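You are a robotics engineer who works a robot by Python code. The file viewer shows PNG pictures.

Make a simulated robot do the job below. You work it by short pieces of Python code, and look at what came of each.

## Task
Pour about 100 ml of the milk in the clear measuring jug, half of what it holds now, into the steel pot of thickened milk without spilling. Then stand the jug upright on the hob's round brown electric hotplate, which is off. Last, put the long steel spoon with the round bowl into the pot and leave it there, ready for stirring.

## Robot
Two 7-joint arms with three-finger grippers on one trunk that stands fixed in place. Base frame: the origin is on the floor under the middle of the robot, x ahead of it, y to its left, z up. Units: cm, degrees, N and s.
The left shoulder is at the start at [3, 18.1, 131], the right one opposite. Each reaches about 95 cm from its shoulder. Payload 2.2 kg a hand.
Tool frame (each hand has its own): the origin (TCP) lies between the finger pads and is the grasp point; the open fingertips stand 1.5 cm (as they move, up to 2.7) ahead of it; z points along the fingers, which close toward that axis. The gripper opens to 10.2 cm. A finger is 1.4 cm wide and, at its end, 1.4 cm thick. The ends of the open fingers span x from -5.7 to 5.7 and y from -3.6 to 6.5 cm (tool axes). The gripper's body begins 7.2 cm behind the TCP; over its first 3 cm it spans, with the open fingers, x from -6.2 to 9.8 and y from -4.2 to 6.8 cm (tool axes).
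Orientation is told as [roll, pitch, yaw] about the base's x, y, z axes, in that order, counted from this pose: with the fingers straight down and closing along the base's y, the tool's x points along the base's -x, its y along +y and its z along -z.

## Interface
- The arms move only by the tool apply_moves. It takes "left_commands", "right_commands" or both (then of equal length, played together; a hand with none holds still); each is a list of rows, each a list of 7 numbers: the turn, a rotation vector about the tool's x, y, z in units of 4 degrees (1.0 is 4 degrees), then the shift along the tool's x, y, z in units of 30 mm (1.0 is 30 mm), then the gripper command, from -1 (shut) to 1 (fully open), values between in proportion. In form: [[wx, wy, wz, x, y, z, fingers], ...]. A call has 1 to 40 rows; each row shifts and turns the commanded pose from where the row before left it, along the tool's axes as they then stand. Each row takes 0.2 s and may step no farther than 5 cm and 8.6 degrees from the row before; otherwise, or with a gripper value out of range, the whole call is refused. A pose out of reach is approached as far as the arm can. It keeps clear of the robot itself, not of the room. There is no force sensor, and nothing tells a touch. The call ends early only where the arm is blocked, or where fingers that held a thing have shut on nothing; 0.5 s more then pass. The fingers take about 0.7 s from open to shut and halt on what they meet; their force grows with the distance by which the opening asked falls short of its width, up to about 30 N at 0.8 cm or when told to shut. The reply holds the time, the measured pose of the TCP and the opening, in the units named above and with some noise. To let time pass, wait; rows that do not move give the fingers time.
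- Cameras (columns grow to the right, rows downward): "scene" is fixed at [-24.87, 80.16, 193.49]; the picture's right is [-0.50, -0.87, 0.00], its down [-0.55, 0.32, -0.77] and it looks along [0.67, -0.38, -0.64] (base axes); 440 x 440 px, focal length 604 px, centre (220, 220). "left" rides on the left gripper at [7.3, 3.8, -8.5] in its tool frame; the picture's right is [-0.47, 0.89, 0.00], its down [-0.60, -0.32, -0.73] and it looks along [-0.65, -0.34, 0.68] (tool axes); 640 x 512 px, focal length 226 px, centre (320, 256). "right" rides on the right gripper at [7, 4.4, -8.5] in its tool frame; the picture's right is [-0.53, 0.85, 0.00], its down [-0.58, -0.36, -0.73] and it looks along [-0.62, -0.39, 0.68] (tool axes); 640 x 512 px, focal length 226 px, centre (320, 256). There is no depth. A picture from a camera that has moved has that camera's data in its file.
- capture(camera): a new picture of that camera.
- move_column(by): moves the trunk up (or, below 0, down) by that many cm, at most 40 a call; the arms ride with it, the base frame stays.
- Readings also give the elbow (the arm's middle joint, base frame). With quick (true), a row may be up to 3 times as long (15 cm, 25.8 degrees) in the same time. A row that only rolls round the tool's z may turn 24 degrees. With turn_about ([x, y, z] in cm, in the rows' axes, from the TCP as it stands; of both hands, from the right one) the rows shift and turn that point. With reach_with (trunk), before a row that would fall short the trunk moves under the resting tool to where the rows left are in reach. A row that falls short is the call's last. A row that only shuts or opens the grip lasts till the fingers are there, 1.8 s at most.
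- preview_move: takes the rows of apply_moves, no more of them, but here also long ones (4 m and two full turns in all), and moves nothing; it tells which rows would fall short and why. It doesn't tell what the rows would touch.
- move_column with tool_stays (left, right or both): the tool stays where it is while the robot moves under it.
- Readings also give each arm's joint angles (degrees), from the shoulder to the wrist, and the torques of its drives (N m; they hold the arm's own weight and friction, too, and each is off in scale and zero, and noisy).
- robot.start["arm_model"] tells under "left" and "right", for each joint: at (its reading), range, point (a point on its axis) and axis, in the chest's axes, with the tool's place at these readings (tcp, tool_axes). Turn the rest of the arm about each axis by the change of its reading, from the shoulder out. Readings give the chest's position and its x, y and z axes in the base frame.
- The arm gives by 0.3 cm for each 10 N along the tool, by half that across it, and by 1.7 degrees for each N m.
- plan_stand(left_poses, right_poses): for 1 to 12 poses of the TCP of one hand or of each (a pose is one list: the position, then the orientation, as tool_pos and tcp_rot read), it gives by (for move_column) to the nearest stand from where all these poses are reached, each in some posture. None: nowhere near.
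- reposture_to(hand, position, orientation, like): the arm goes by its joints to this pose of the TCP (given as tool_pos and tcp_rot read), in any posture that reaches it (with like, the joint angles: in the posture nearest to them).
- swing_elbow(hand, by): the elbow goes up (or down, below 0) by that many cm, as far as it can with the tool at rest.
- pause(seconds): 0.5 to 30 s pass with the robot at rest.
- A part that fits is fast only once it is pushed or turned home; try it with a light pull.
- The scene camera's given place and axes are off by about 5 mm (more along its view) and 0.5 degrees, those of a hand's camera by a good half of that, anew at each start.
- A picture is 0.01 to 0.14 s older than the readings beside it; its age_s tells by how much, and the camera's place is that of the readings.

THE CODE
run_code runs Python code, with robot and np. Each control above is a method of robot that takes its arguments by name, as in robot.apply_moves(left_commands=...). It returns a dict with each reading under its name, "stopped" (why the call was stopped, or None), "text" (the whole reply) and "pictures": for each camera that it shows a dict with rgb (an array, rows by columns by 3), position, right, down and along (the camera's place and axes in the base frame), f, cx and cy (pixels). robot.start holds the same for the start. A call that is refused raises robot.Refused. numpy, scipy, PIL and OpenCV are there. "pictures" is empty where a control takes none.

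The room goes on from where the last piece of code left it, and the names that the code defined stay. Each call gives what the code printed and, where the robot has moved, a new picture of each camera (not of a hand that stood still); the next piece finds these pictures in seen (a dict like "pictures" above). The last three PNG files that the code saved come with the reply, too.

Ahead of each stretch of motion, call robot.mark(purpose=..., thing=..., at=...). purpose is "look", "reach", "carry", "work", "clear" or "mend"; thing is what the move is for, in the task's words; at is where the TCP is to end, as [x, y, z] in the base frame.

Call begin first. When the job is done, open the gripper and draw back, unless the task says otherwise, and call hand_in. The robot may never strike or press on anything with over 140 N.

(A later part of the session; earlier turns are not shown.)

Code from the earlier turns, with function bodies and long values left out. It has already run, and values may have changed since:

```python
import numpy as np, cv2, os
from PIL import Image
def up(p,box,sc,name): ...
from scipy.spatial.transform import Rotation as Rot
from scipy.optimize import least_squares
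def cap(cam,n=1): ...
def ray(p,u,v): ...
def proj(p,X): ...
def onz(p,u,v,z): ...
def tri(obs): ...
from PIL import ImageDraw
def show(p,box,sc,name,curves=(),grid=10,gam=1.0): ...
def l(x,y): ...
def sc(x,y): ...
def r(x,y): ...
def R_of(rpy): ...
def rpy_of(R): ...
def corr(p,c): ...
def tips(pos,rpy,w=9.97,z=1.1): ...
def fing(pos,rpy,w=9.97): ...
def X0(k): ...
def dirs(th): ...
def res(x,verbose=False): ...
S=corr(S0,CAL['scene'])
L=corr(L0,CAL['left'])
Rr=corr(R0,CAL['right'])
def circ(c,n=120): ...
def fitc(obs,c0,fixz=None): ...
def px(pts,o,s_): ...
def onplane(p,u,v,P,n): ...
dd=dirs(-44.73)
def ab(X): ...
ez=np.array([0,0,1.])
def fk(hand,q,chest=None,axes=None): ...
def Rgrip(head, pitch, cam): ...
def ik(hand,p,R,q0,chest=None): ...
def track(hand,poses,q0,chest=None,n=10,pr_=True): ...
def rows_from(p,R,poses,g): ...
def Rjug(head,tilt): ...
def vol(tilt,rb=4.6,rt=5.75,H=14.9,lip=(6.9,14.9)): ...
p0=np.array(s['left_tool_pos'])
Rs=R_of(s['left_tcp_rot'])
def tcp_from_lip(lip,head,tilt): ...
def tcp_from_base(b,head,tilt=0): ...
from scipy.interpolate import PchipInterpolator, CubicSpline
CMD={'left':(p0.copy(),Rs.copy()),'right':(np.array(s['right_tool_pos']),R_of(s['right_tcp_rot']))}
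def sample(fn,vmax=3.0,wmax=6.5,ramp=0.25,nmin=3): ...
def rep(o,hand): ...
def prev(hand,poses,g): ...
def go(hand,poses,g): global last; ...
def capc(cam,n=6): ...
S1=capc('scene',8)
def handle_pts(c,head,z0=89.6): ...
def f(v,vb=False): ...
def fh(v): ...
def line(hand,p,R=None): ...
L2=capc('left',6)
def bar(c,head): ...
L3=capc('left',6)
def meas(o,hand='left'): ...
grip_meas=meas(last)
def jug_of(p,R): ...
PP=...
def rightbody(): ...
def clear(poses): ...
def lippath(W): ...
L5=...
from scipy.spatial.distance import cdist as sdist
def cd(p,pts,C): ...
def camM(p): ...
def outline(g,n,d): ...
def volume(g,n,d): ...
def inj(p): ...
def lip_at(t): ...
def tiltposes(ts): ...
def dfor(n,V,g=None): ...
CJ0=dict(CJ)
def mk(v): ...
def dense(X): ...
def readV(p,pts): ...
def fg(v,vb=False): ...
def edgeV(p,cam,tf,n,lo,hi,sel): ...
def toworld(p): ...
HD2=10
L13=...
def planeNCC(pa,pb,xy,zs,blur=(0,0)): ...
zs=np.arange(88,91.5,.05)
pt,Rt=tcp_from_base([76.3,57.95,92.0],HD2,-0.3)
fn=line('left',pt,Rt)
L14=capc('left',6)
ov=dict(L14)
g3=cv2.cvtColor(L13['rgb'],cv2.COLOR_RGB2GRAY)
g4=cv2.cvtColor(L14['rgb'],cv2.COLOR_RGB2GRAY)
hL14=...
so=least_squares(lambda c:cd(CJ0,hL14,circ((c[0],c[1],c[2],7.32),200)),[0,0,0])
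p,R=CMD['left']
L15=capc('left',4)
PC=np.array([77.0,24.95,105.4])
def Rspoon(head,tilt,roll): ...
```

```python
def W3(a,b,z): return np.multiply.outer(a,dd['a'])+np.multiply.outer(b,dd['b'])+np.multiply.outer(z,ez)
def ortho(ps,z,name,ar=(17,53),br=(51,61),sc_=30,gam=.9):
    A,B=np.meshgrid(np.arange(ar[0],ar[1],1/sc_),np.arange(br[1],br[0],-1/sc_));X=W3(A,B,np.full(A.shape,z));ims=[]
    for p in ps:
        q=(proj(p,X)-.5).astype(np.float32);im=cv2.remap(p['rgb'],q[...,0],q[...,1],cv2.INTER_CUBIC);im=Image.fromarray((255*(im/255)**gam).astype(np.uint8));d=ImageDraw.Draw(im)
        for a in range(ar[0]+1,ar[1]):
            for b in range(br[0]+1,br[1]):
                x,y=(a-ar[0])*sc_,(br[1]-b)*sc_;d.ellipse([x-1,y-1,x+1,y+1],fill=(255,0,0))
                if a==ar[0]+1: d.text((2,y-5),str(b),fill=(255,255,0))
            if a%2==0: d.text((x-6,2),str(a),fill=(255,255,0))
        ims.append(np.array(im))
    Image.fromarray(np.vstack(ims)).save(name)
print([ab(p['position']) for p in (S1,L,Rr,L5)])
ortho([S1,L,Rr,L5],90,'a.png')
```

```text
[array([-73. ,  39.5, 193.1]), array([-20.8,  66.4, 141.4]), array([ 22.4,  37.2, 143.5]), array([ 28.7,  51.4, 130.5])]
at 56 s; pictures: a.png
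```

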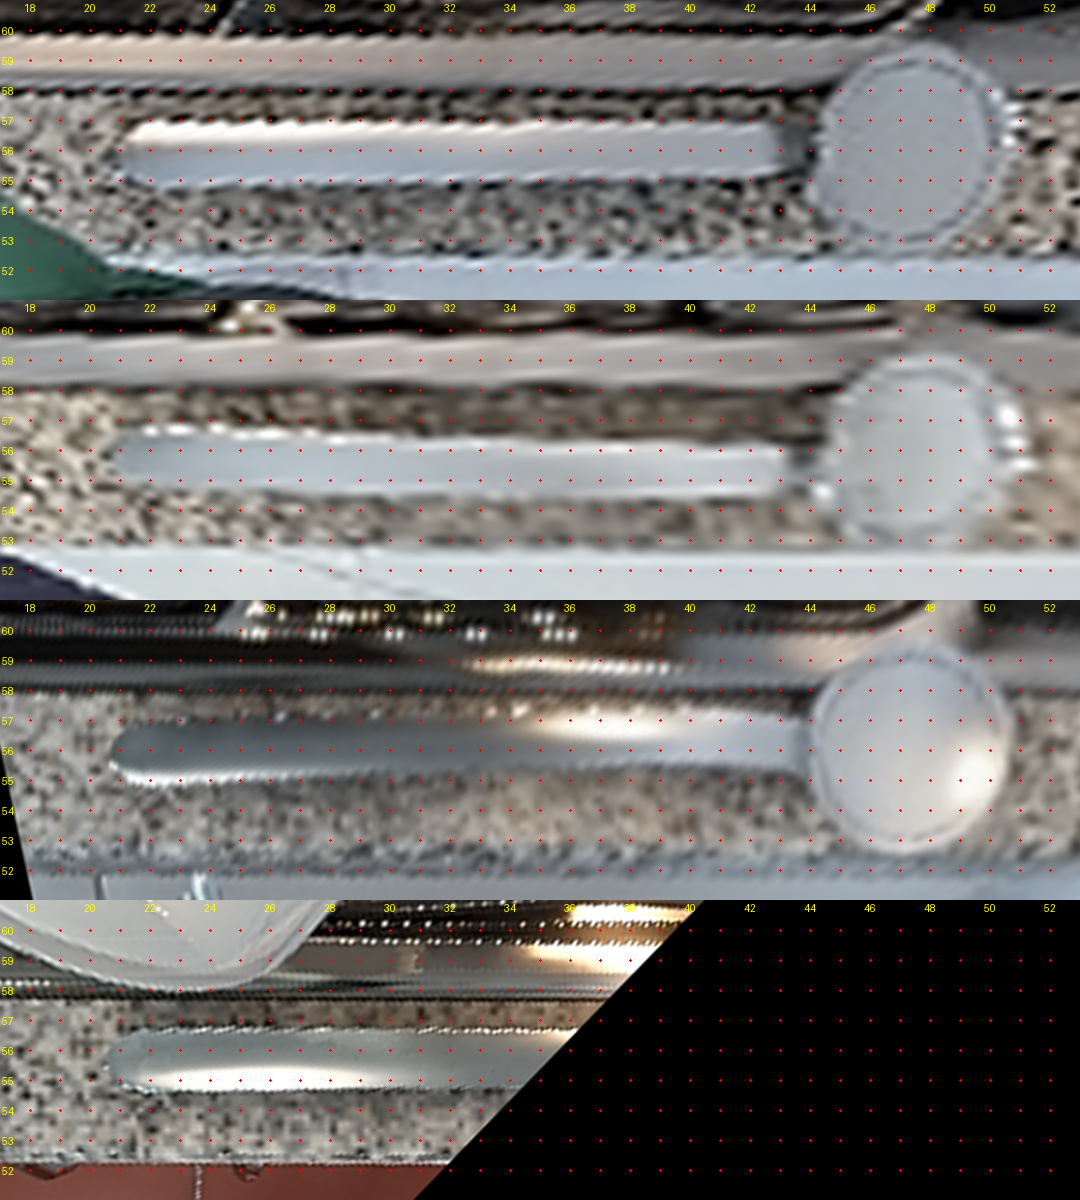

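```python
def spline(hand,W,camang=270):
    # waypoints x,y,z,heading,pitch
    W=np.array(W,float);sp=PchipInterpolator(np.linspace(0,1,len(W)),W)
    p_,R_=CMD[hand];dr=Rot.from_matrix(R_@Rgrip(W[0,3],W[0,4],camang).T).as_rotvec()
    def fn(u):
        w=sp(u);return w[:3],Rot.from_rotvec(dr*(1-u)).as_matrix()@Rgrip(w[3],w[4],camang)
    return fn
p,R=CMD['left'];back=p-R[:,2]*7
SH=-44.73;SP=84
presp=W3(26.4,55.2,100.5);print(back,presp)
Wsp=[[*p,10,20],[*back,10,20],[55,44,106,-10,42],[55,29,106,-35,72],[*presp,SH,SP]]
poses_sp=sample(spline('left',Wsp),2.8,5.5,.2)
prev('left',poses_sp,.2);track('left',poses_sp,last['left_joint angles'],n=1)
def handclear(poses):
    out=[]
    for p,R in poses:
        o=[(p+R@[0,0,-z],4.7) for z in np.linspace(0,23,12)]+[(p+R@[7.3,3.8,-8.5],2.6),(p+R@[-2.5,4.3,-11],2.5)]
        Lp=np.array([a for a,b in o]);Lr=np.array([b for a,b in o]);w=ab(Lp[11]);RBp,RBr=rightbody()
        out.append([(sdist(Lp,PP)-Lr[:,None]).min(),(sdist(Lp,RBp)-Lr[:,None]-RBr).min(),np.linalg.norm(np.maximum(0,np.array([-1,69,150.5])-w))-4.5])
    print(np.array(out).round(1).T)
handclear(poses_sp)
# fingertip extension at this opening
for pic,w,ob in ((L3,3.01,[(290.5,194),(363,196.5),(323.5,240)]),(L2,6.2,[(262.5,183),(392.5,187),(322.5,258)])):
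    so=least_squares(lambda v:(proj(pic,tips(grip_meas[0],rpy_of(grip_meas[1]),v[0],v[1]))-ob).ravel(),[w,2.3]);print(w,so.x,so.fun.round(1))
```

```text
[ 60.0972283   54.52601413 102.43053189] [ 57.60330677  20.63635261 100.5       ]
24 rows: every row is in reach
   [ 43.  36.  60.  35. 129.  35. -43.] 0.0 elbow [-11.1  45.7 133.1] wrist [ -4.6  68.7 107.9]
   [ 44.  34.  61.  36. 129.  35. -43.] 0.0 elbow [-11.5  45.4 133.6] wrist [ -5.1  68.1 108.1]
   [ 45.  31.  63.  38. 129.  37. -44.] 0.0 elbow [-12.2  44.8 134.6] wrist [ -6.   67.  108.6]
   [ 46.  26.  66.  41. 129.  38. -45.] 0.0 elbow [-12.9  43.9 135.9] wrist [ -7.1  65.5 109.3]
   [ 47.  20.  70.  46. 130.  40. -47.] 0.0 elbow [-13.8  42.7 137.7] wrist [ -8.3  63.4 110.3]
   [ 47.  14.  71.  52. 125.  38. -44.] 0.0 elbow [-14.5  41.7 140.4] wrist [ -8.9  61.9 112.6]
   [ 46.  10.  69.  58. 118.  35. -41.] 0.0 elbow [-14.8  41.1 142.7] wrist [ -8.9  61.1 114.9]
   [ 45.   7.  66.  64. 112.  32. -37.] 0.0 elbow [-14.9  40.7 144.8] wrist [ -8.6  60.7 117. ]
   [ 44.   6.  62.  69. 105.  29. -32.] 0.0 elbow [-14.8  40.6 146.6] wrist [ -7.9  60.4 118.8]
   [ 42.   7.  58.  74.  97.  25. -27.] 0.0 elbow [-14.6  40.7 148.1] wrist [ -6.8  60.3 120.5]
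   [ 40.   8.  52.  78.  89.  22. -21.] 0.0 elbow [-14.   41.2 149.4] wrist [ -5.2  60.4 121.8]
   [ 37.  11.  45.  83.  80.  19. -13.] 0.0 elbow [-13.3  41.8 150.6] wrist [ -3.3  60.4 122.9]
   [34. 16. 36. 89. 69. 16. -3.] 0.0 elbow [-12.4  42.6 151.7] wrist [ -1.1  60.4 124. ]
   [31. 21. 26. 95. 54. 14. 10.] 0.0 elbow [-11.2  43.4 152.8] wrist [  1.2  60.2 125. ]
   [ 28.  25.  18. 100.  33.  13.  31.] 0.0 elbow [ -9.9  43.9 153.5] wrist [  3.7  60.  125.9]
   [ 25.  27.  15. 101.  12.  14.  52.] 0.0 elbow [ -8.5  43.8 153.8] wrist [  6.5  59.5 126.7]
   [ 21.  28.  15. 100.  -4.  18.  67.] 0.0 elbow [ -6.9  43.5 154. ] wrist [  9.4  58.8 127.3]
   [ 17.  29.  16.  98. -15.  22.  77.] 0.0 elbow [ -5.   43.2 153.9] wrist [ 12.7  57.8 127.8]
   [ 13.  31.  16.  96. -22.  26.  84.] 0.0 elbow [ -2.7  43.1 153.2] wrist [ 16.4  56.7 127.5]
   [ 10.  35.  17.  92. -26.  29.  89.] 0.0 elbow [ -0.3  43.3 151.9] wrist [ 19.6  56.  126.4]
   [  8.  38.  17.  90. -28.  31.  91.] 0.0 elbow [  1.5  43.5 150.7] wrist [ 21.8  55.5 125.1]
   [  8.  40.  17.  88. -29.  32.  92.] 0.0 elbow [  2.6  43.6 149.7] wrist [ 23.1  55.3 124.1]
   [  7.  42.  17.  87. -29.  32.  92.] 0.0 elbow [  3.3  43.7 149. ] wrist [ 23.8  55.2 123.5]
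   [  7.  42.  17.  86. -30.  32.  92.] 0.0 elbow [  3.4  43.8 148.8] wrist [ 24.   55.2 123.2]
[[12.2 12.7 13.5 14.5 15.8 16.3 15.5 14.6 13.7 12.6 11.4 10.2  9.1  8.   7.1  6.3  5.7  5.4  5.3  5.6  5.8  5.9  6.   6. ]
 [42.  41.9 41.7 41.3 39.8 37.6 35.6 33.8 32.1 30.4 28.9 27.4 26.  24.5 23.  20.9 18.1 15.  12.1 10.5 10.  10.1 10.3 10.4]
 [38.3 38.  37.8 37.3 36.7 34.8 32.8 30.8 29.  27.2 25.7 24.4 23.3 22.4 21.6 21.  20.7 20.6 21.5 22.8 24.1 25.1 25.7 25.9]]
3.01 [-2.49342275  2.84966607] [ 31.8  20.  -25.4  18.    7.4 -37. ]
6.2 [-3.44707663  2.79467282] [ 53.8  34.5 -47.9  31.4   9.9 -61.5]
at 56 s; pictures: scene
```

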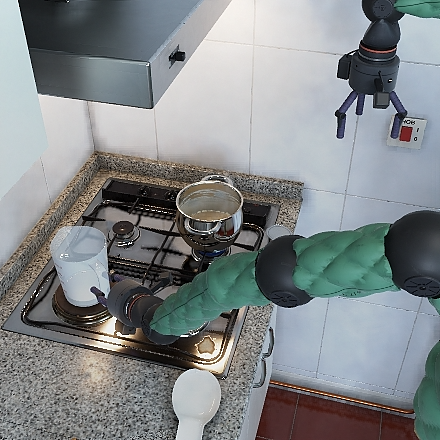

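```python
for pic,w,ob in ((L3,3.01,[(363,196.5),(290.5,194),(323.5,240)]),(L2,6.2,[(392.5,187),(262.5,183),(322.5,258)])):
    so=least_squares(lambda v:(proj(pic,tips(grip_meas[0],rpy_of(grip_meas[1]),v[0],v[1]))-ob).ravel(),[w,2.3]);print(w,so.x,so.fun.round(1))
robot.mark(purpose='clear',thing='clear measuring jug',at=back.round(1).tolist())
p,R=CMD['left']
ps=[(p,R)]+sample(line('left',back),1.7,5,.3)
o=go('left',ps,.2)
assert not o['stopped']
Wsp=[[*back,10,20],[54,45,106.5,-19,40],[54.5,30,106.5,-39,69],[*presp,SH,SP]]
poses_sp=sample(spline('left',Wsp),2.8,5.5,.22);handclear(poses_sp)
if prev('left',poses_sp,.2):
    robot.mark(purpose='reach',thing='long steel spoon with the round bowl',at=W3(27,55.2,92.7).round(1).tolist())
    o=go('left',poses_sp,.2)
    L16=capc('left',6);S16=capc('scene',6);R16=capc('right',6)
    ortho([L16,R16,L5],91,'a.png')
```

```text
3.01 [3.31853008 2.718709  ] [ 4.6 -0.5  5.3 -0.5  4.4  0.3]
6.2 [6.53567787 2.45937331] [ 5.3 -0.4  6.8 -1.2  4.6  1.1]
t 58.2 stopped None pos [59.96, 54.42, 102.64] w 5.85 q [46.8, 18.7, 70.7, 46.2, 129.2, 40.1, -46.4] tau [-4.34, -20.36, -12.72, -6.69, 0.05, 1.72, 0.11] chest [0.36, 0.3, 131.01]
  err [-0.14 -0.11  0.21] [-0.02 -0.07 -0.11]
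[[15.9 16.3 16.7 16.5 16.1 15.7 15.1 14.3 13.2 11.9 10.6  9.4  8.3  7.2  6.3  5.7  5.4  5.6  5.7  5.9  6.   6. ]
 [39.9 39.4 38.7 37.8 36.5 35.2 33.8 32.5 31.1 29.5 27.8 26.  24.2 22.3 19.1 15.4 12.5 10.8 10.2 10.2 10.3 10.4]
 [36.7 36.2 35.5 34.4 33.  31.3 29.7 28.  26.4 24.7 23.3 22.  21.2 20.7 20.2 20.4 21.4 22.8 24.1 25.1 25.7 25.9]]
22 rows: every row is in reach
t 63.4 stopped None pos [57.4, 20.55, 100.65] w 5.85 q [6.9, 34.8, 29.1, 79.9, -28.4, 32.8, 91.0] tau [-6.6, -20.42, -12.14, -6.02, -0.08, -0.2, 0.06] chest [0.36, 0.13, 130.89]
  err [-0.2  -0.09  0.15] [-0.18 -0.26 -0.02]
at 63 s; pictures: scene, left, a.png
```

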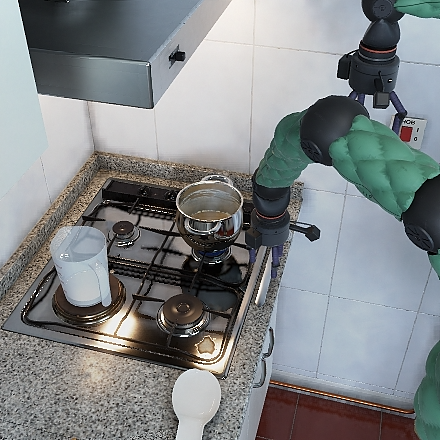

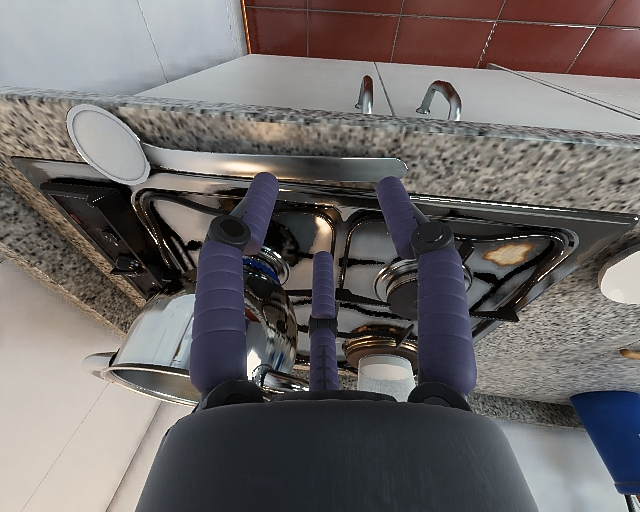

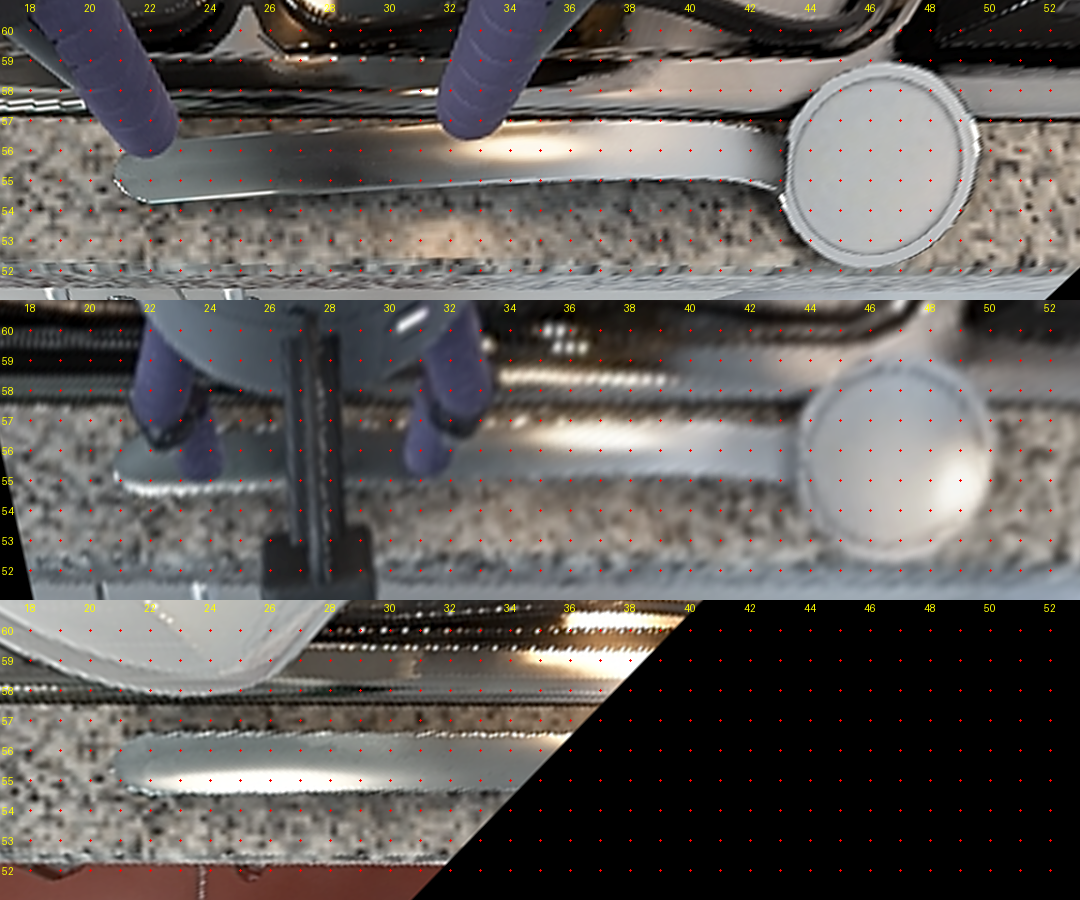

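```python
def intool(pic,m): return (m[1].T@(pic['position']-m[0])).round(2),(m[1].T@pic['along']).round(4)
m16=meas(last)
print(intool(L,(p0,Rs)),intool(L3,grip_meas),intool(L16,m16))
ob=[(388.5,188),(265,184),(323,256)]
so=least_squares(lambda v:(proj(L16,tips(m16[0],rpy_of(m16[1]),v[0],v[1]))-ob).ravel(),[6,2.3]);print(so.x,so.fun.round(1))
xy=np.array([W3(a,b,0)[:2] for a in np.arange(14,20,.08) for b in np.arange(53.5,57,.08)])
print(planeNCC(L16,L5,xy,zs,(1.2,.6)),planeNCC(L16,L,xy,zs,(2,.4)))
show(L16,(50,80,450,300),3.3,'a.png',[tips(m16[0],rpy_of(m16[1]),*so.x)],gam=.8)
bw=px([(790,160),(810,100),(860,66),(920,70),(965,105),(978,160),(950,225),(900,260),(850,264),(800,230)],(0,0),30);bwL=proj(L16,W3(17+bw[:,0],61-bw[:,1],np.full(len(bw),91.)))
bwR=px([(82,945),(105,890),(170,860),(225,875),(246,920),(220,985),(160,1013),(105,1000)],(345,20),6)
bwS=px([(703,465),(735,428),(790,415),(860,440),(893,490),(865,535),(810,545),(735,520)],(165,165),7)
def bowl(v):
    X=circ((0,0,0,v[3]),100)@Rspoon(SH,v[4],v[5]).T;return X+W3(*v[:3])
so=least_squares(lambda v:np.r_[cd(L16,bwL,bowl(v)),cd(Rr,bwR,bowl(v)),cd(S,bwS,bowl(v))],[47,55.8,90.3,3.2,0,0]);BW=so.x;print(BW.round(2),np.abs(so.fun).max())
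```

```text
(array([ 7.34,  3.55, -8.56]), array([-0.6457, -0.3448,  0.6813])) (array([ 7.54,  3.29, -8.57]), array([-0.6471, -0.3425,  0.6812])) (array([ 7.51,  3.35, -8.51]), array([-0.6455, -0.3395,  0.6842]))
[6.23633677 2.63348975] [ 3.  -0.7  4.4 -0.7  2.2  1.3]
(np.float64(89.95), np.float64(0.96)) (np.float64(89.9), np.float64(0.44))
[47.26 55.91 90.16  3.43  1.35  5.49] 1.823045202998035
at 63 s; pictures: a.png
```

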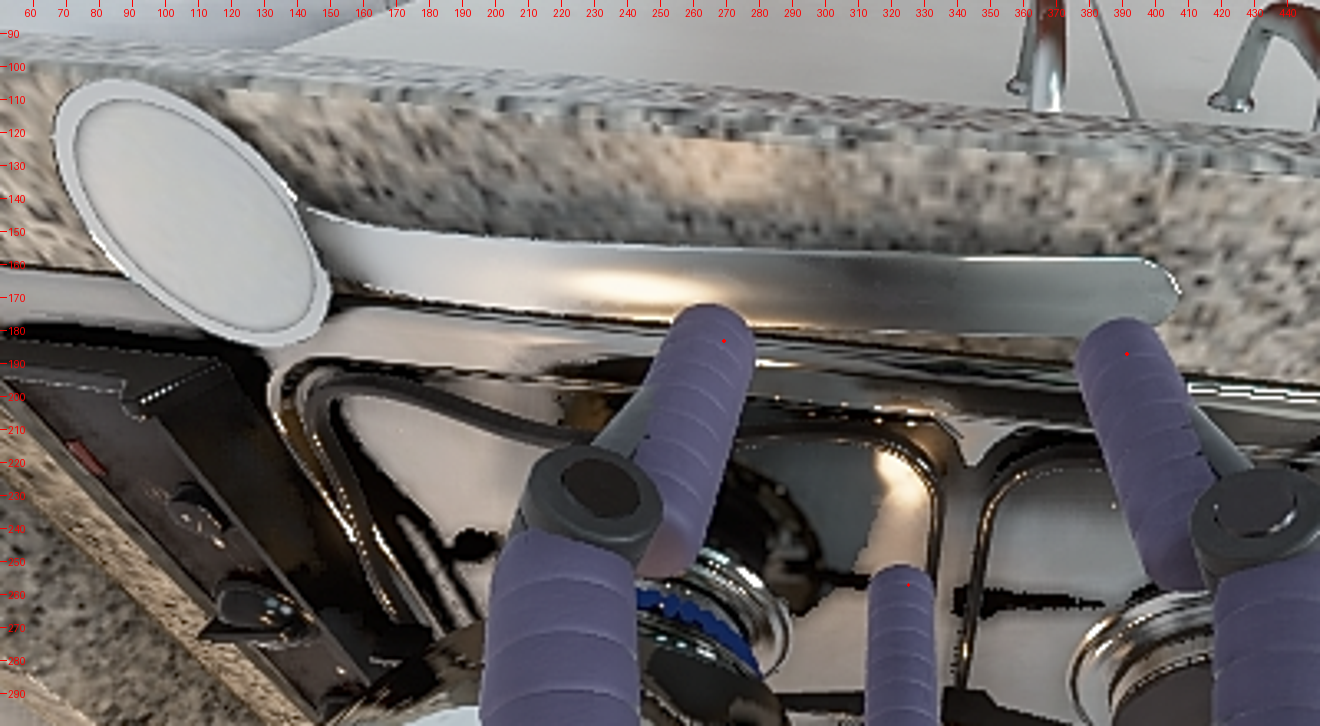

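```python
gsp=W3(27.85,55.27,93.0)
ps=sample(line('left',gsp),1.4,5,.35)
o=go('left',ps,np.linspace(.1,-.02,len(ps)))
L17=capc('left',4)
print(ab(meas(o)[0]))
show(L17,(0,100,560,400),2.4,'a.png',[W3(np.arange(22,40),np.full(18,55.7),np.interp(np.arange(22,40),[23,26,29,34,39],[90.3,90.7,91.1,91.5,91.7]))],gam=.8,grid=20)
```

```text
t 65.6 stopped None pos [58.37, 19.56, 93.32] w 4.89 q [8.5, 44.6, 30.6, 72.5, -31.8, 29.2, 93.4] tau [-7.15, -21.91, -11.92, -5.58, -0.17, -0.16, 0.08] chest [0.38, 0.13, 130.89]
  err [-0.31 -0.11  0.32] [-0.07  0.12 -0.04]
[27.7 55.  93.3]
at 66 s; pictures: scene, left, a.png
```

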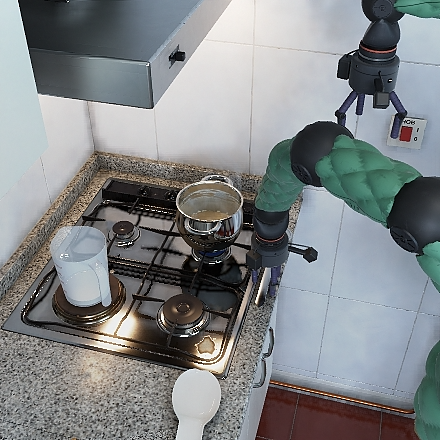

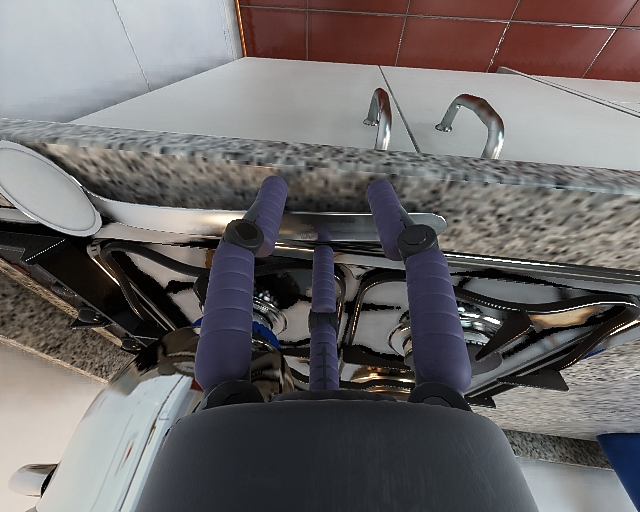

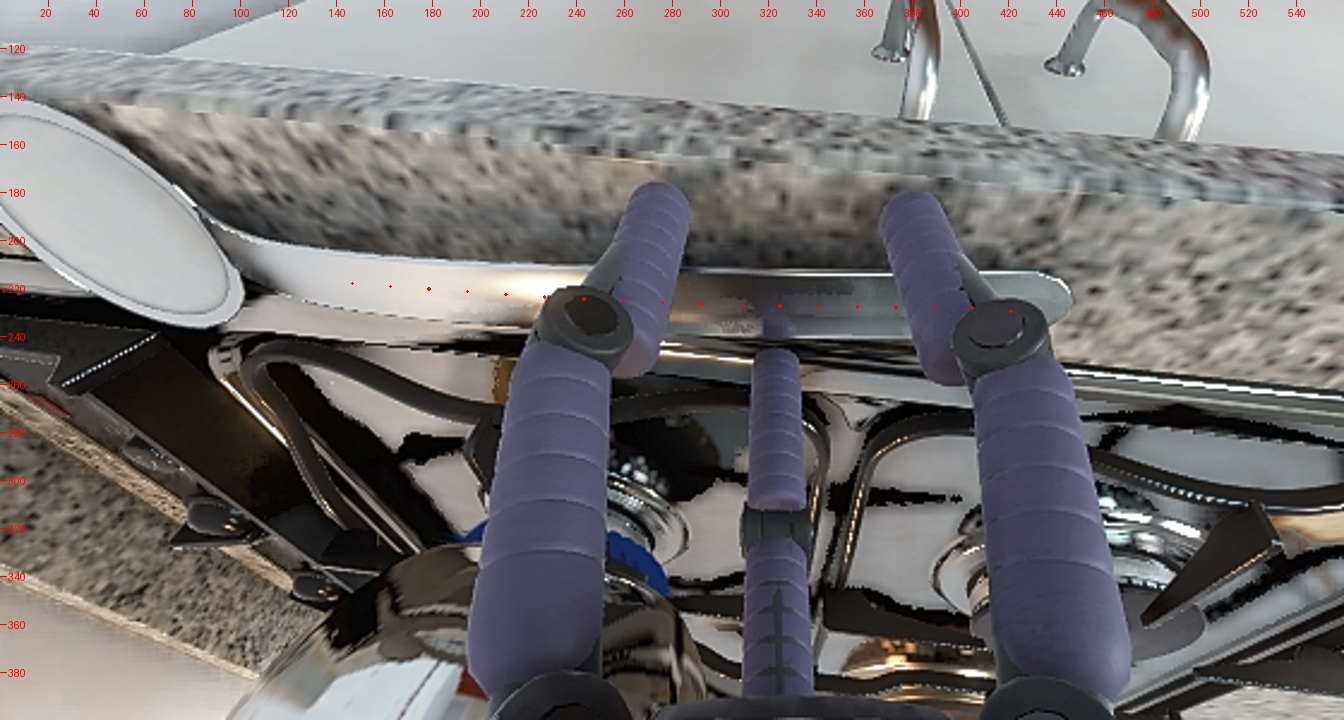

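```python
ortho([L16,L17],91,'a.png',ar=(19,39),br=(52,60),sc_=60)
print(L16['position']@np.stack([dd['a'],dd['b'],ez],1),L17['position']@np.stack([dd['a'],dd['b'],ez],1))
xy=np.array([W3(a,b,0)[:2] for a in np.arange(16,20,.05) for b in np.arange(53.5,57,.05)])
print(planeNCC(L16,L17,xy,zs,(.7,1)))
m17=meas(last);print([ab(t) for t in tips(m17[0],rpy_of(m17[1]),3.2,2.7)])
show(L17,(240,160,420,290),6,'b.png',gam=.7)
```

```text
[ 26.22714255  46.81303744 109.19209122] [ 27.48901516  46.72553376 101.79380308]
(np.float64(89.85), np.float64(0.87))
[array([26. , 53.8, 90.4]), array([30. , 53.8, 90.8]), array([28. , 57.3, 90.6])]
at 66 s; pictures: a.png, b.png
```

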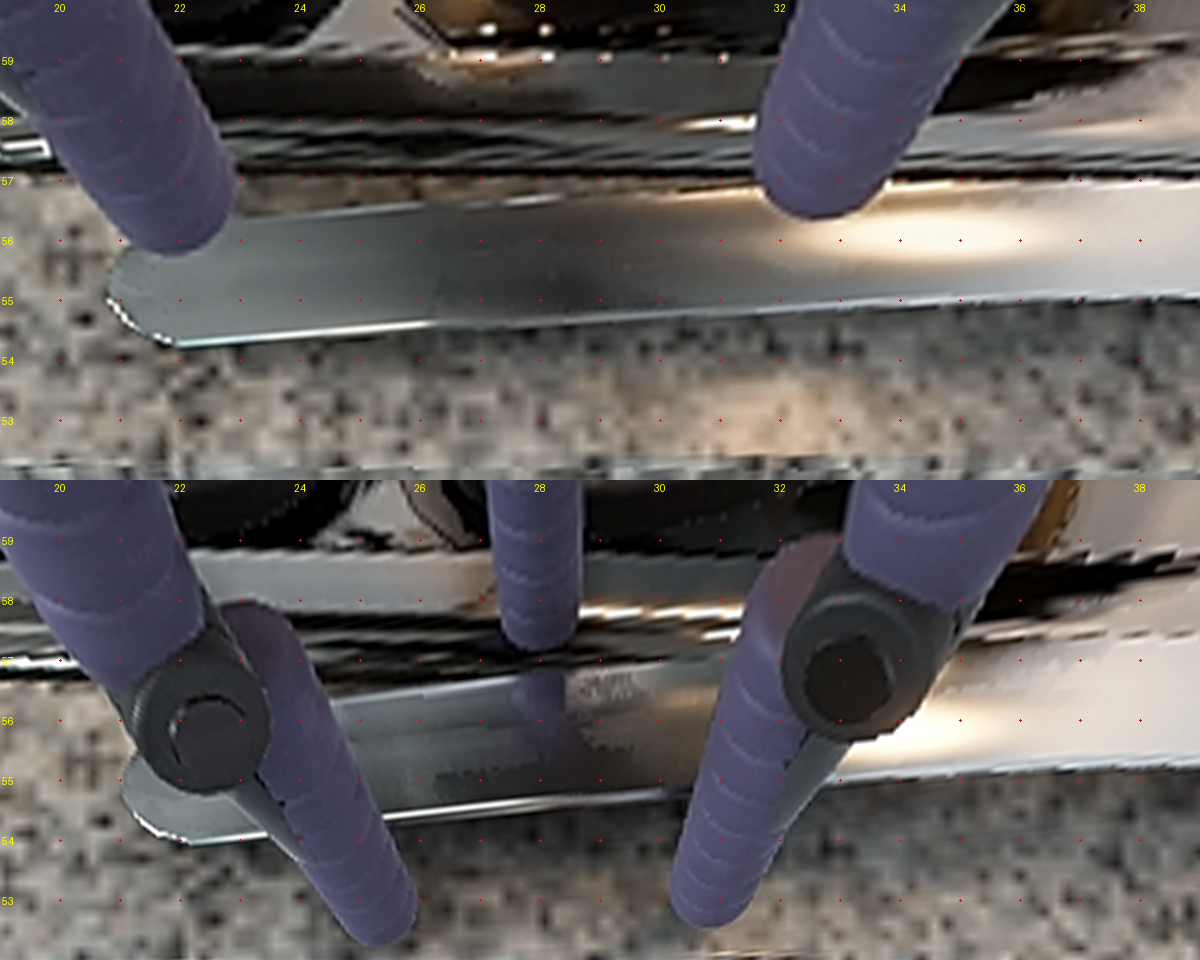

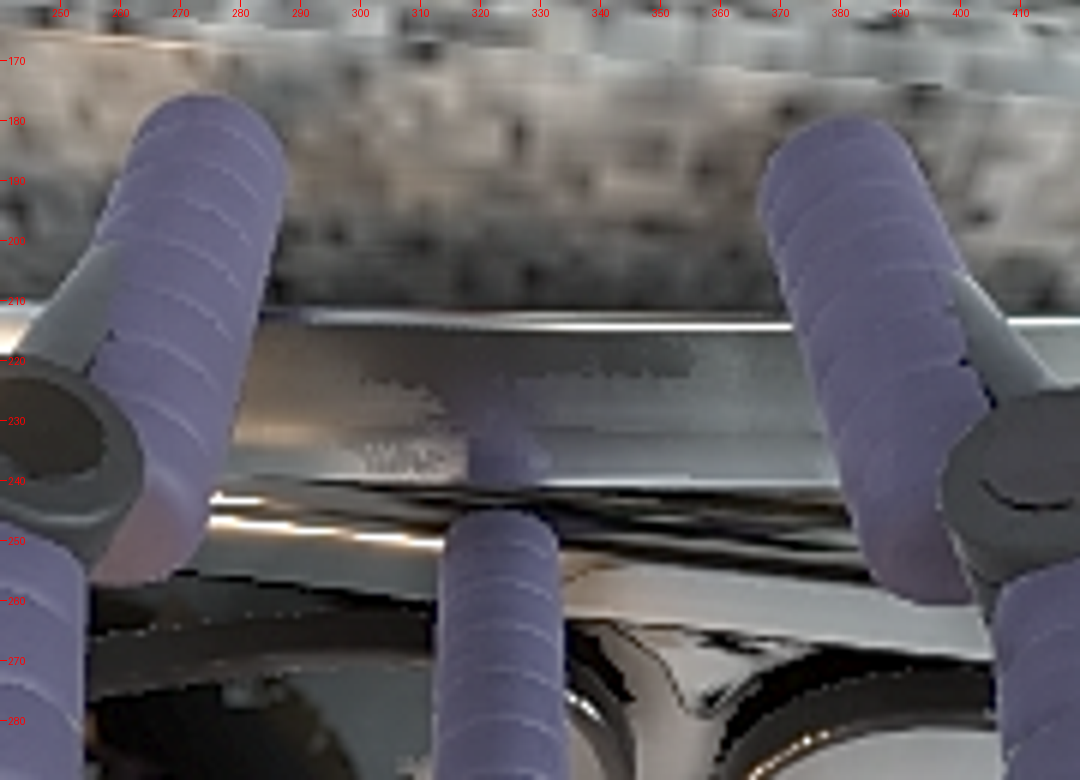

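```python
p,R=CMD['left'];c=p+R[:,2]*2.5
def adj(t):
    Rx=Rot.from_rotvec(dd['a']*np.radians(5*t)).as_matrix();return c+Rx@(p-c)+W3(.15,.1,-.38)*t,Rx@R
o=go('left',[adj(.35),adj(.75),adj(1),adj(1),adj(1)],[-.08,-.14,-.18,-.18,-1])
L18=capc('left',4);m18=meas(o);print([ab(t) for t in tips(m18[0],rpy_of(m18[1]),o['left_width'],2.7)])
show(L18,(0,100,560,400),2.4,'a.png',gam=.8,grid=20)
```

```text
t 69.5 stopped None pos [58.43, 19.36, 93.07] w 2.75 q [7.1, 42.1, 35.5, 71.9, -43.6, 26.8, 105.2] tau [-7.02, -19.09, -11.33, -5.58, -0.02, -0.52, 0.03] chest [0.32, 0.11, 130.89]
  err [-0.28 -0.12  0.46] [0.03 0.29 0.01]
[array([26.4, 54.1, 90.1]), array([29.9, 54.1, 90.5]), array([28.2, 57.2, 90.6])]
at 70 s; pictures: scene, left, a.png
```

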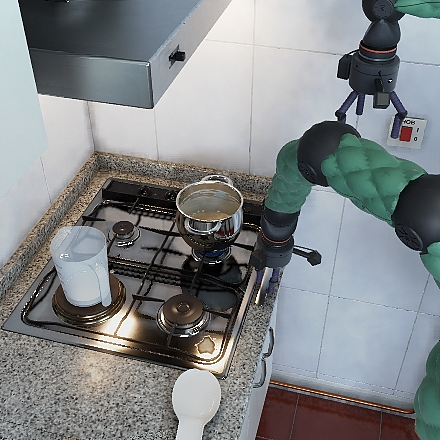

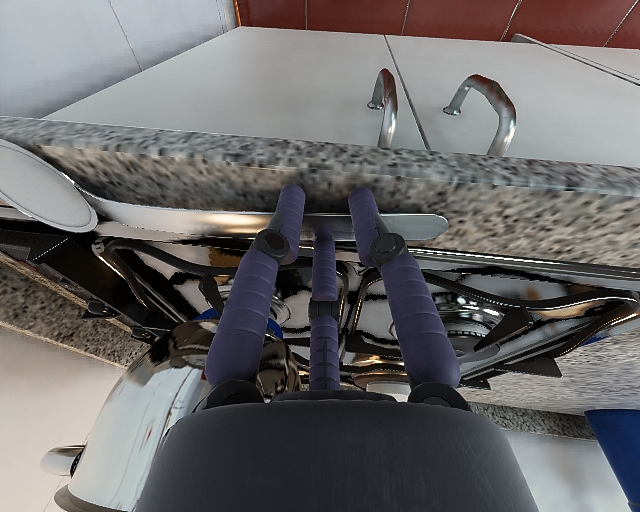

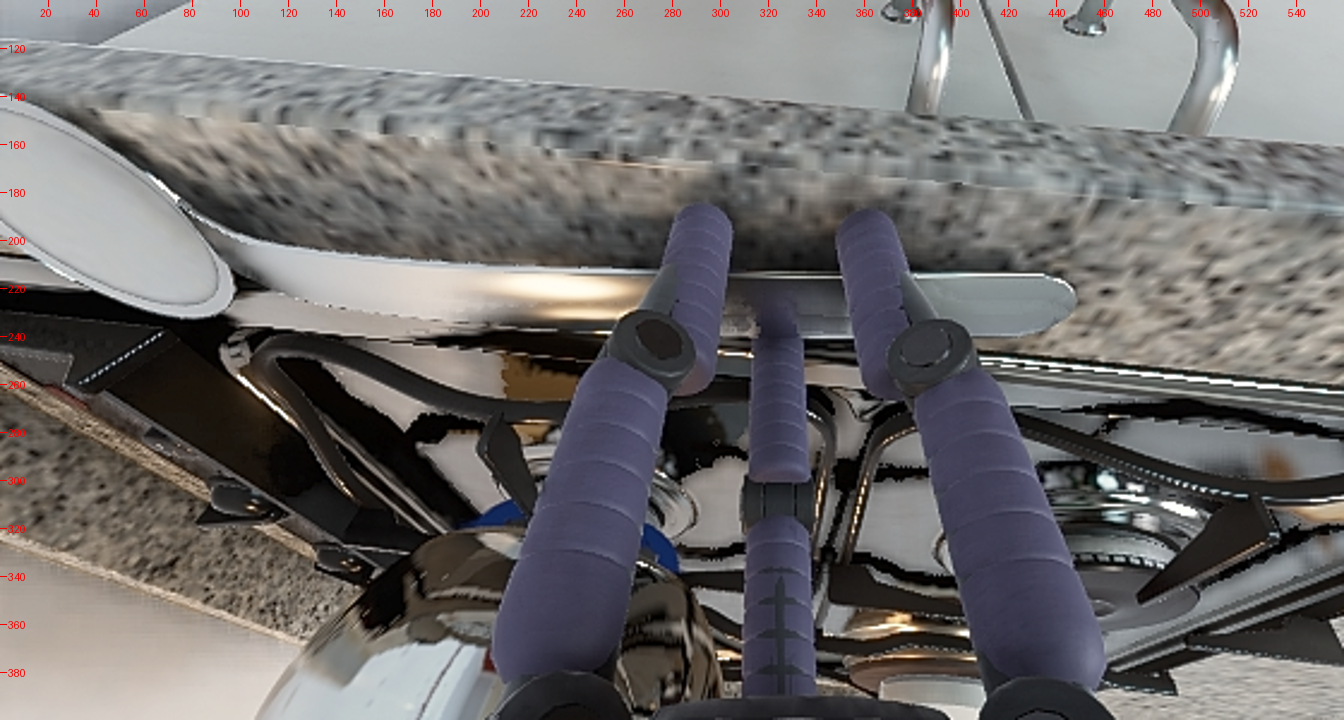

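```python
robot.mark(purpose='carry',thing='long steel spoon with the round bowl',at=[74.5,34.5,110.5])
o=go('left',sample(line('left',CMD['left'][0]+[0,0,3.3]),1.1,5,.35),-1)
L19=capc('left',4);S19=capc('scene',4);R19=capc('right',4);m19=meas(o)
ov=dict(L19);g3=cv2.cvtColor(L18['rgb'],cv2.COLOR_RGB2GRAY);g4=cv2.cvtColor(L19['rgb'],cv2.COLOR_RGB2GRAY);ov['rgb']=np.stack([g3,g4,g4],-1)
show(ov,(0,100,560,400),2.4,'a.png',gam=.8,grid=20)
```

```text
t 71.5 stopped None pos [58.35, 19.34, 96.1] w 2.75 q [6.0, 38.4, 34.8, 74.6, -41.2, 28.2, 103.6] tau [-7.46, -21.87, -12.85, -5.66, -0.12, -0.16, 0.01] chest [0.37, 0.12, 130.89]
  err [-0.36 -0.14  0.19] [-0.09  0.22 -0.09]
at 71 s; pictures: scene, left, a.png
```

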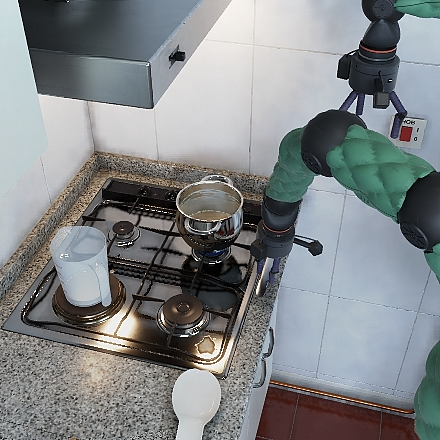

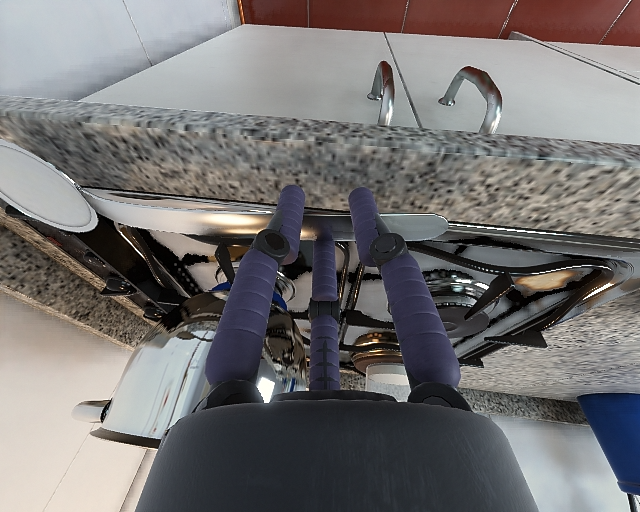

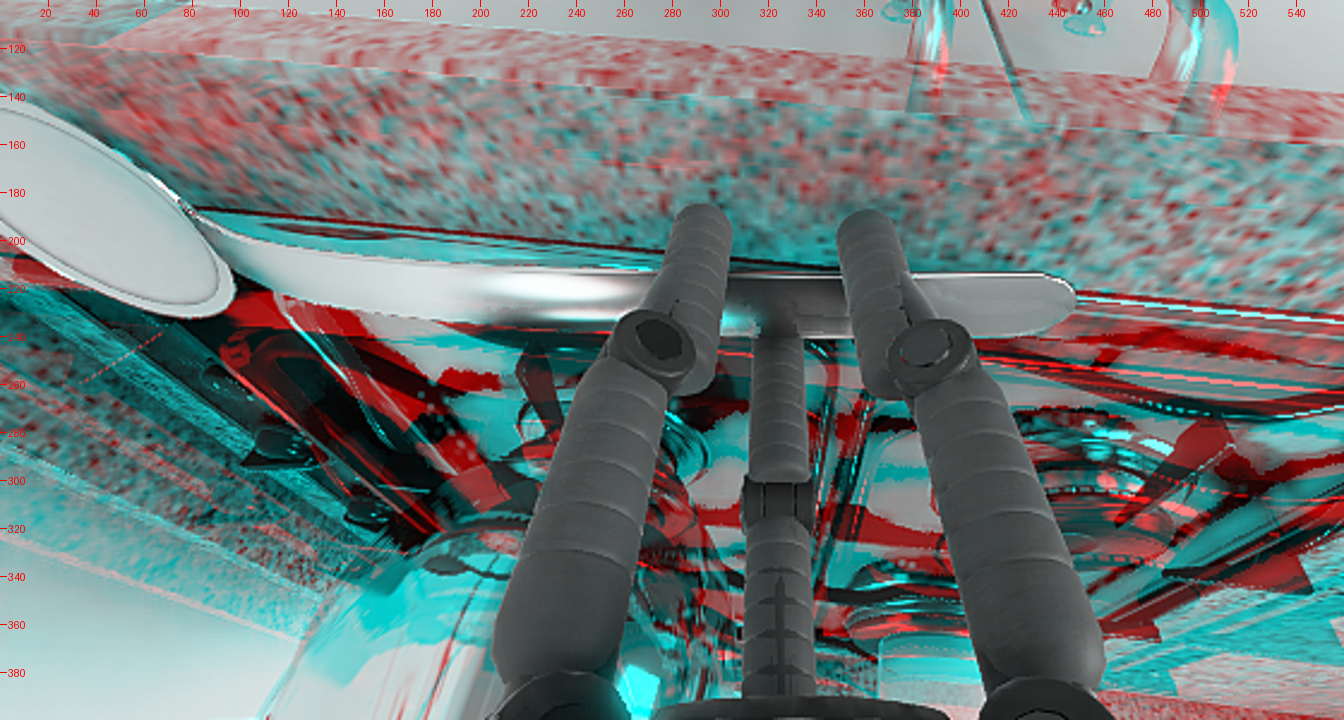

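```python
Rsp0=Rspoon(SH,0,5.5);Osp0=W3(47.26,55.85,90.2)
ha=np.arange(20.6,43.9,.25);hz=PchipInterpolator([20.6,23,26,29,34,39,41.5,43.9],[89.95,90.3,90.7,91.08,91.5,91.6,91.3,90.3])(ha)
hc=(W3(ha,np.full(len(ha),55.7),hz)-Osp0)@Rsp0;hc[:,1]=0
HPTS=np.vstack([hc+[0,v,-.08] for v in (-.95,0,.95)])
BPTS=np.vstack([circ((0,0,-.4*(1-(r_/3.35)**2),r_),40) for r_ in (3.35,2.7,1.8,.8)])
TG=(Rsp0.T@(m18[0]-Osp0),Rsp0.T@m18[1])
def tcp_sp(O,R): return np.array(O)+R@TG[0],R@TG[1]
def sp_of(p,R): Rq=R@TG[1].T;return p-Rq@TG[0],Rq
def spcurves(m):
    O,Rq=sp_of(*m);return [HPTS[::3]@Rq.T+O,BPTS[:40]@Rq.T+O]
print('prong',tri([(L16,518.5,320.5),(L17,572,386.5),(L19,547,345.5)]),tri([(L13,548,82),(L14,475.5,85)]))
prof=[(93.3,4.5),(94.8,5.5),(96.4,6.45),(98,7.25),(99.5,7.8),(101,8.15),(103,8.15),(105.4,7.9)]
pcs=[circ((PC[0],PC[1],z,r_),90) for z,r_ in prof]
show(L16,(60,220,330,420),4.5,'a.png',pcs,gam=.7)
show(S19,(165,165,325,315),6,'b.png',spcurves(m19)+pcs[:3],gam=.7)
show(L19,(0,100,560,460),2.4,'c.png',spcurves(m19)+pcs,gam=.7,grid=20)
```

```text
prong (array([51.94, 49.5 , 93.14]), [[1.9, -0.8], [-3.4, 1.0], [0.8, -0.3]]) (array([68.9 , 49.52, 93.24]), [[0.6, -1.3], [-0.4, 1.4]])
at 71 s; pictures: a.png, b.png, c.png
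```

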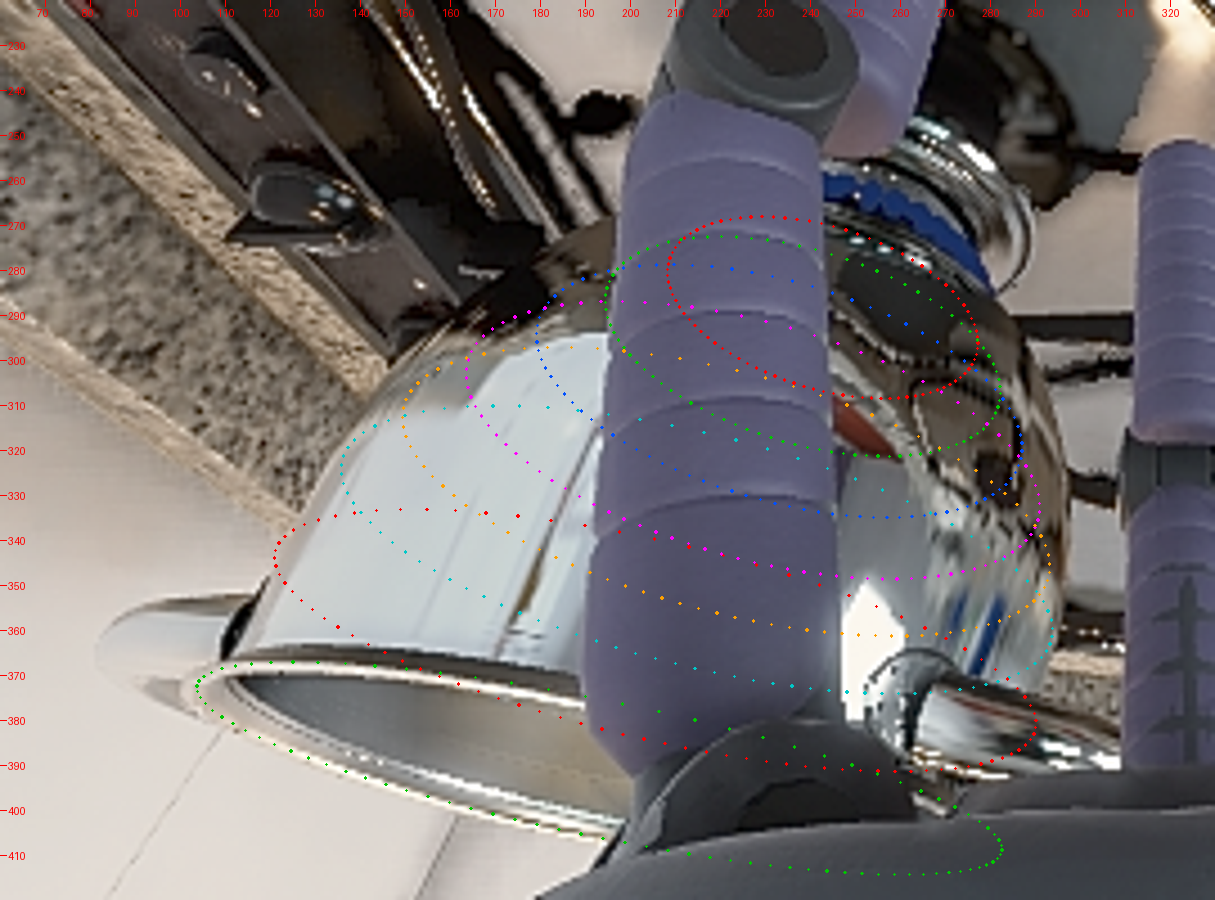

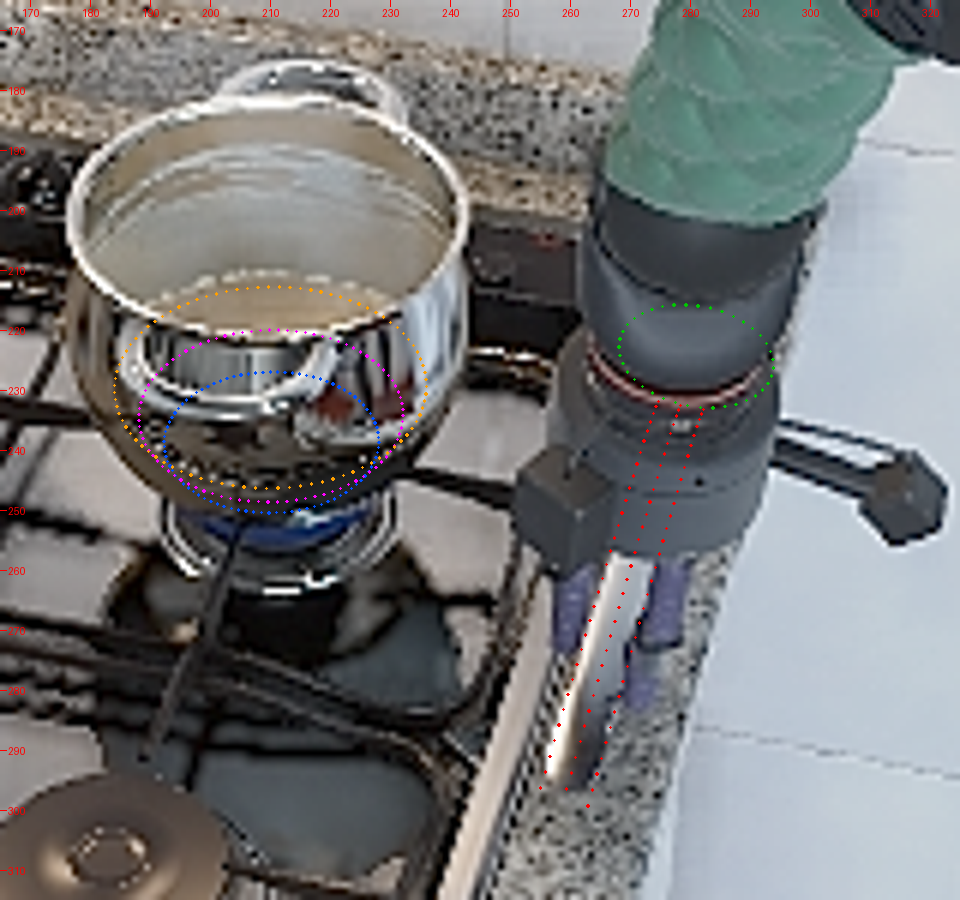

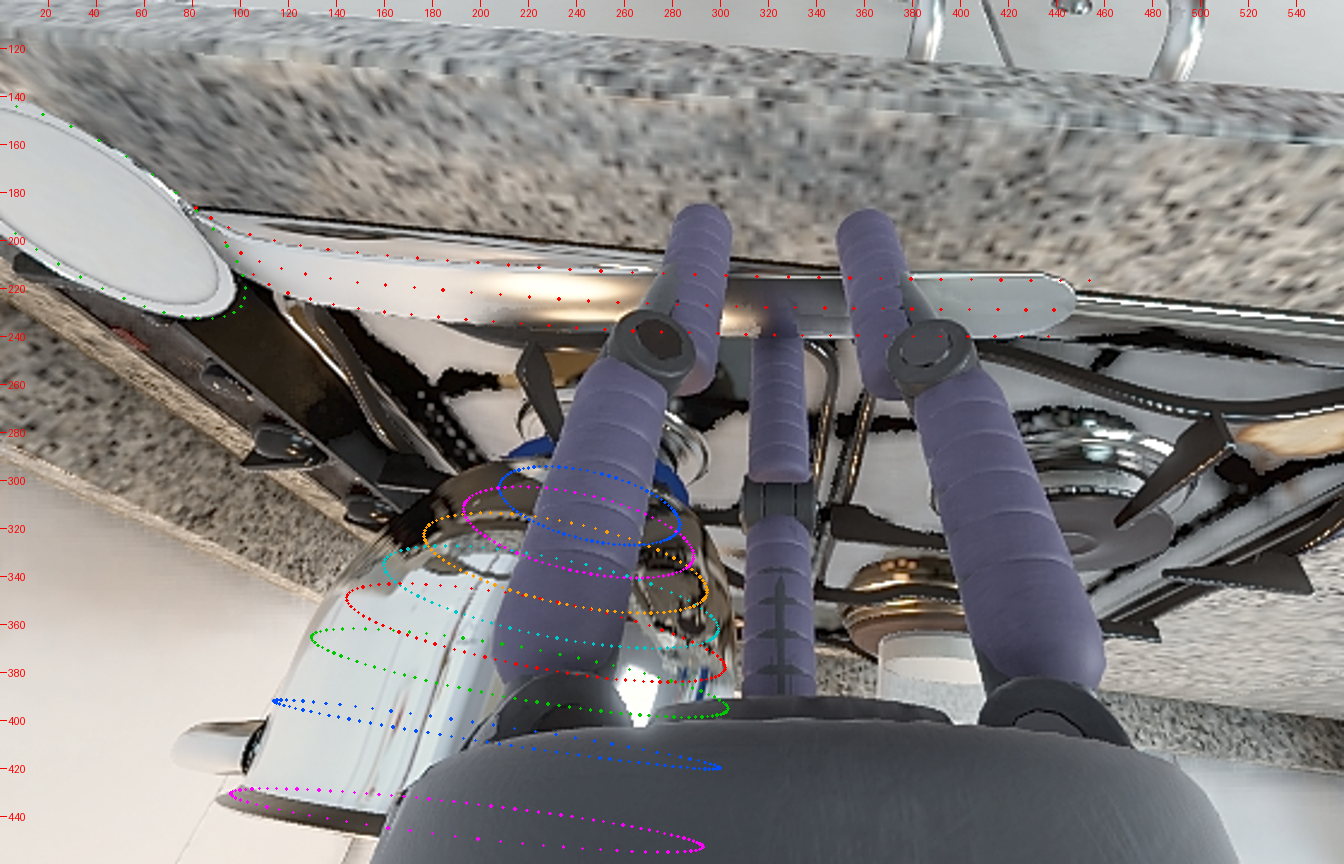

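```python
from matplotlib.path import Path as MPath
```

```text
Traceback (most recent call last):
  File "code43", line 2, in <module>
    from matplotlib.path import Path as MPath
ModuleNotFoundError: No module named 'matplotlib'
at 71 s; pictures: none, as the robot has not moved
```

```python
zi=np.linspace(93.7,105.5,120);ri=PchipInterpolator([93.7,94.8,96.4,98,99.5,101,103,105,105.5],[4.4,5.4,6.5,7.4,7.85,7.95,7.75,7.4,7.65])(zi)
WALL=np.vstack([np.c_[np.linspace(0,4.4,40),np.full(40,93.7)],np.c_[ri,zi],[[7.9,105.6],[8.15,105.5]]])
def potdist(X):
    rz=np.c_[np.hypot(X[:,0]-PC[0],X[:,1]-PC[1]),X[:,2]];d=sdist(rz,WALL).min(1);ex=rz[:,0]-np.interp(rz[:,1],zi,ri)
    return d,((rz[:,1]<105.5)&(ex>0))|(rz[:,1]<93.7)
def sd(X): d,out=potdist(X);return np.where(out,-d,d).min()
def rest(head,tilt,roll,cb,ch):
    R=Rspoon(head,tilt,roll);e=np.array([np.cos(np.radians(head)),np.sin(np.radians(head)),0]);l_=np.array([-e[1],e[0],0])
    O=lambda v:np.array([PC[0],PC[1],0])+e*v[0]+ez*v[1]+l_*.1
    so=least_squares(lambda v:[sd(BPTS@R.T+O(v))-cb,sd(HPTS@R.T+O(v))-ch],[2,98],diff_step=1e-3)
    return O(so.x),R,so.x,so.fun
for t in (28,32,36,40,44,48,52,56):
    O,R,v,f_=rest(-80,t,0,.1,.1);tip=O+R@[3.35,0,0];print(t,v.round(2),f_.round(2),'tip r,z',np.hypot(*(tip-PC)[:2]).round(1),tip[2].round(1),'com z',[(O+R@[-c,0,.6])[2].round(2) for c in (7,9,11)])
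```

```text
28 [ 3.58 98.22] [0. 0.] tip r,z 6.5 96.6 com z [np.float64(102.04), np.float64(102.98), np.float64(103.91)]
32 [ 3.1  97.45] [ 0. -0.] tip r,z 5.9 95.7 com z [np.float64(101.67), np.float64(102.73), np.float64(103.79)]
36 [ 2.53 96.73] [-0.  0.] tip r,z 5.2 94.8 com z [np.float64(101.33), np.float64(102.5), np.float64(103.68)]
40 [ 1.89 96.04] [0. 0.] tip r,z 4.5 93.9 com z [np.float64(101.0), np.float64(102.29), np.float64(103.57)]
44 [ 0.42 96.13] [-0. -0.] tip r,z 2.8 93.8 com z [np.float64(101.42), np.float64(102.81), np.float64(104.2)]
48 [-0.91 96.29] [-0.  0.] tip r,z 1.3 93.8 com z [np.float64(101.89), np.float64(103.38), np.float64(104.86)]
52 [-2.04 96.44] [-0. -0.] tip r,z 0.1 93.8 com z [np.float64(102.32), np.float64(103.9), np.float64(105.48)]
56 [-3.03 96.57] [-0.  0.] tip r,z 1.2 93.8 com z [np.float64(102.71), np.float64(104.37), np.float64(106.03)]
at 71 s; pictures: none, as the robot has not moved
```

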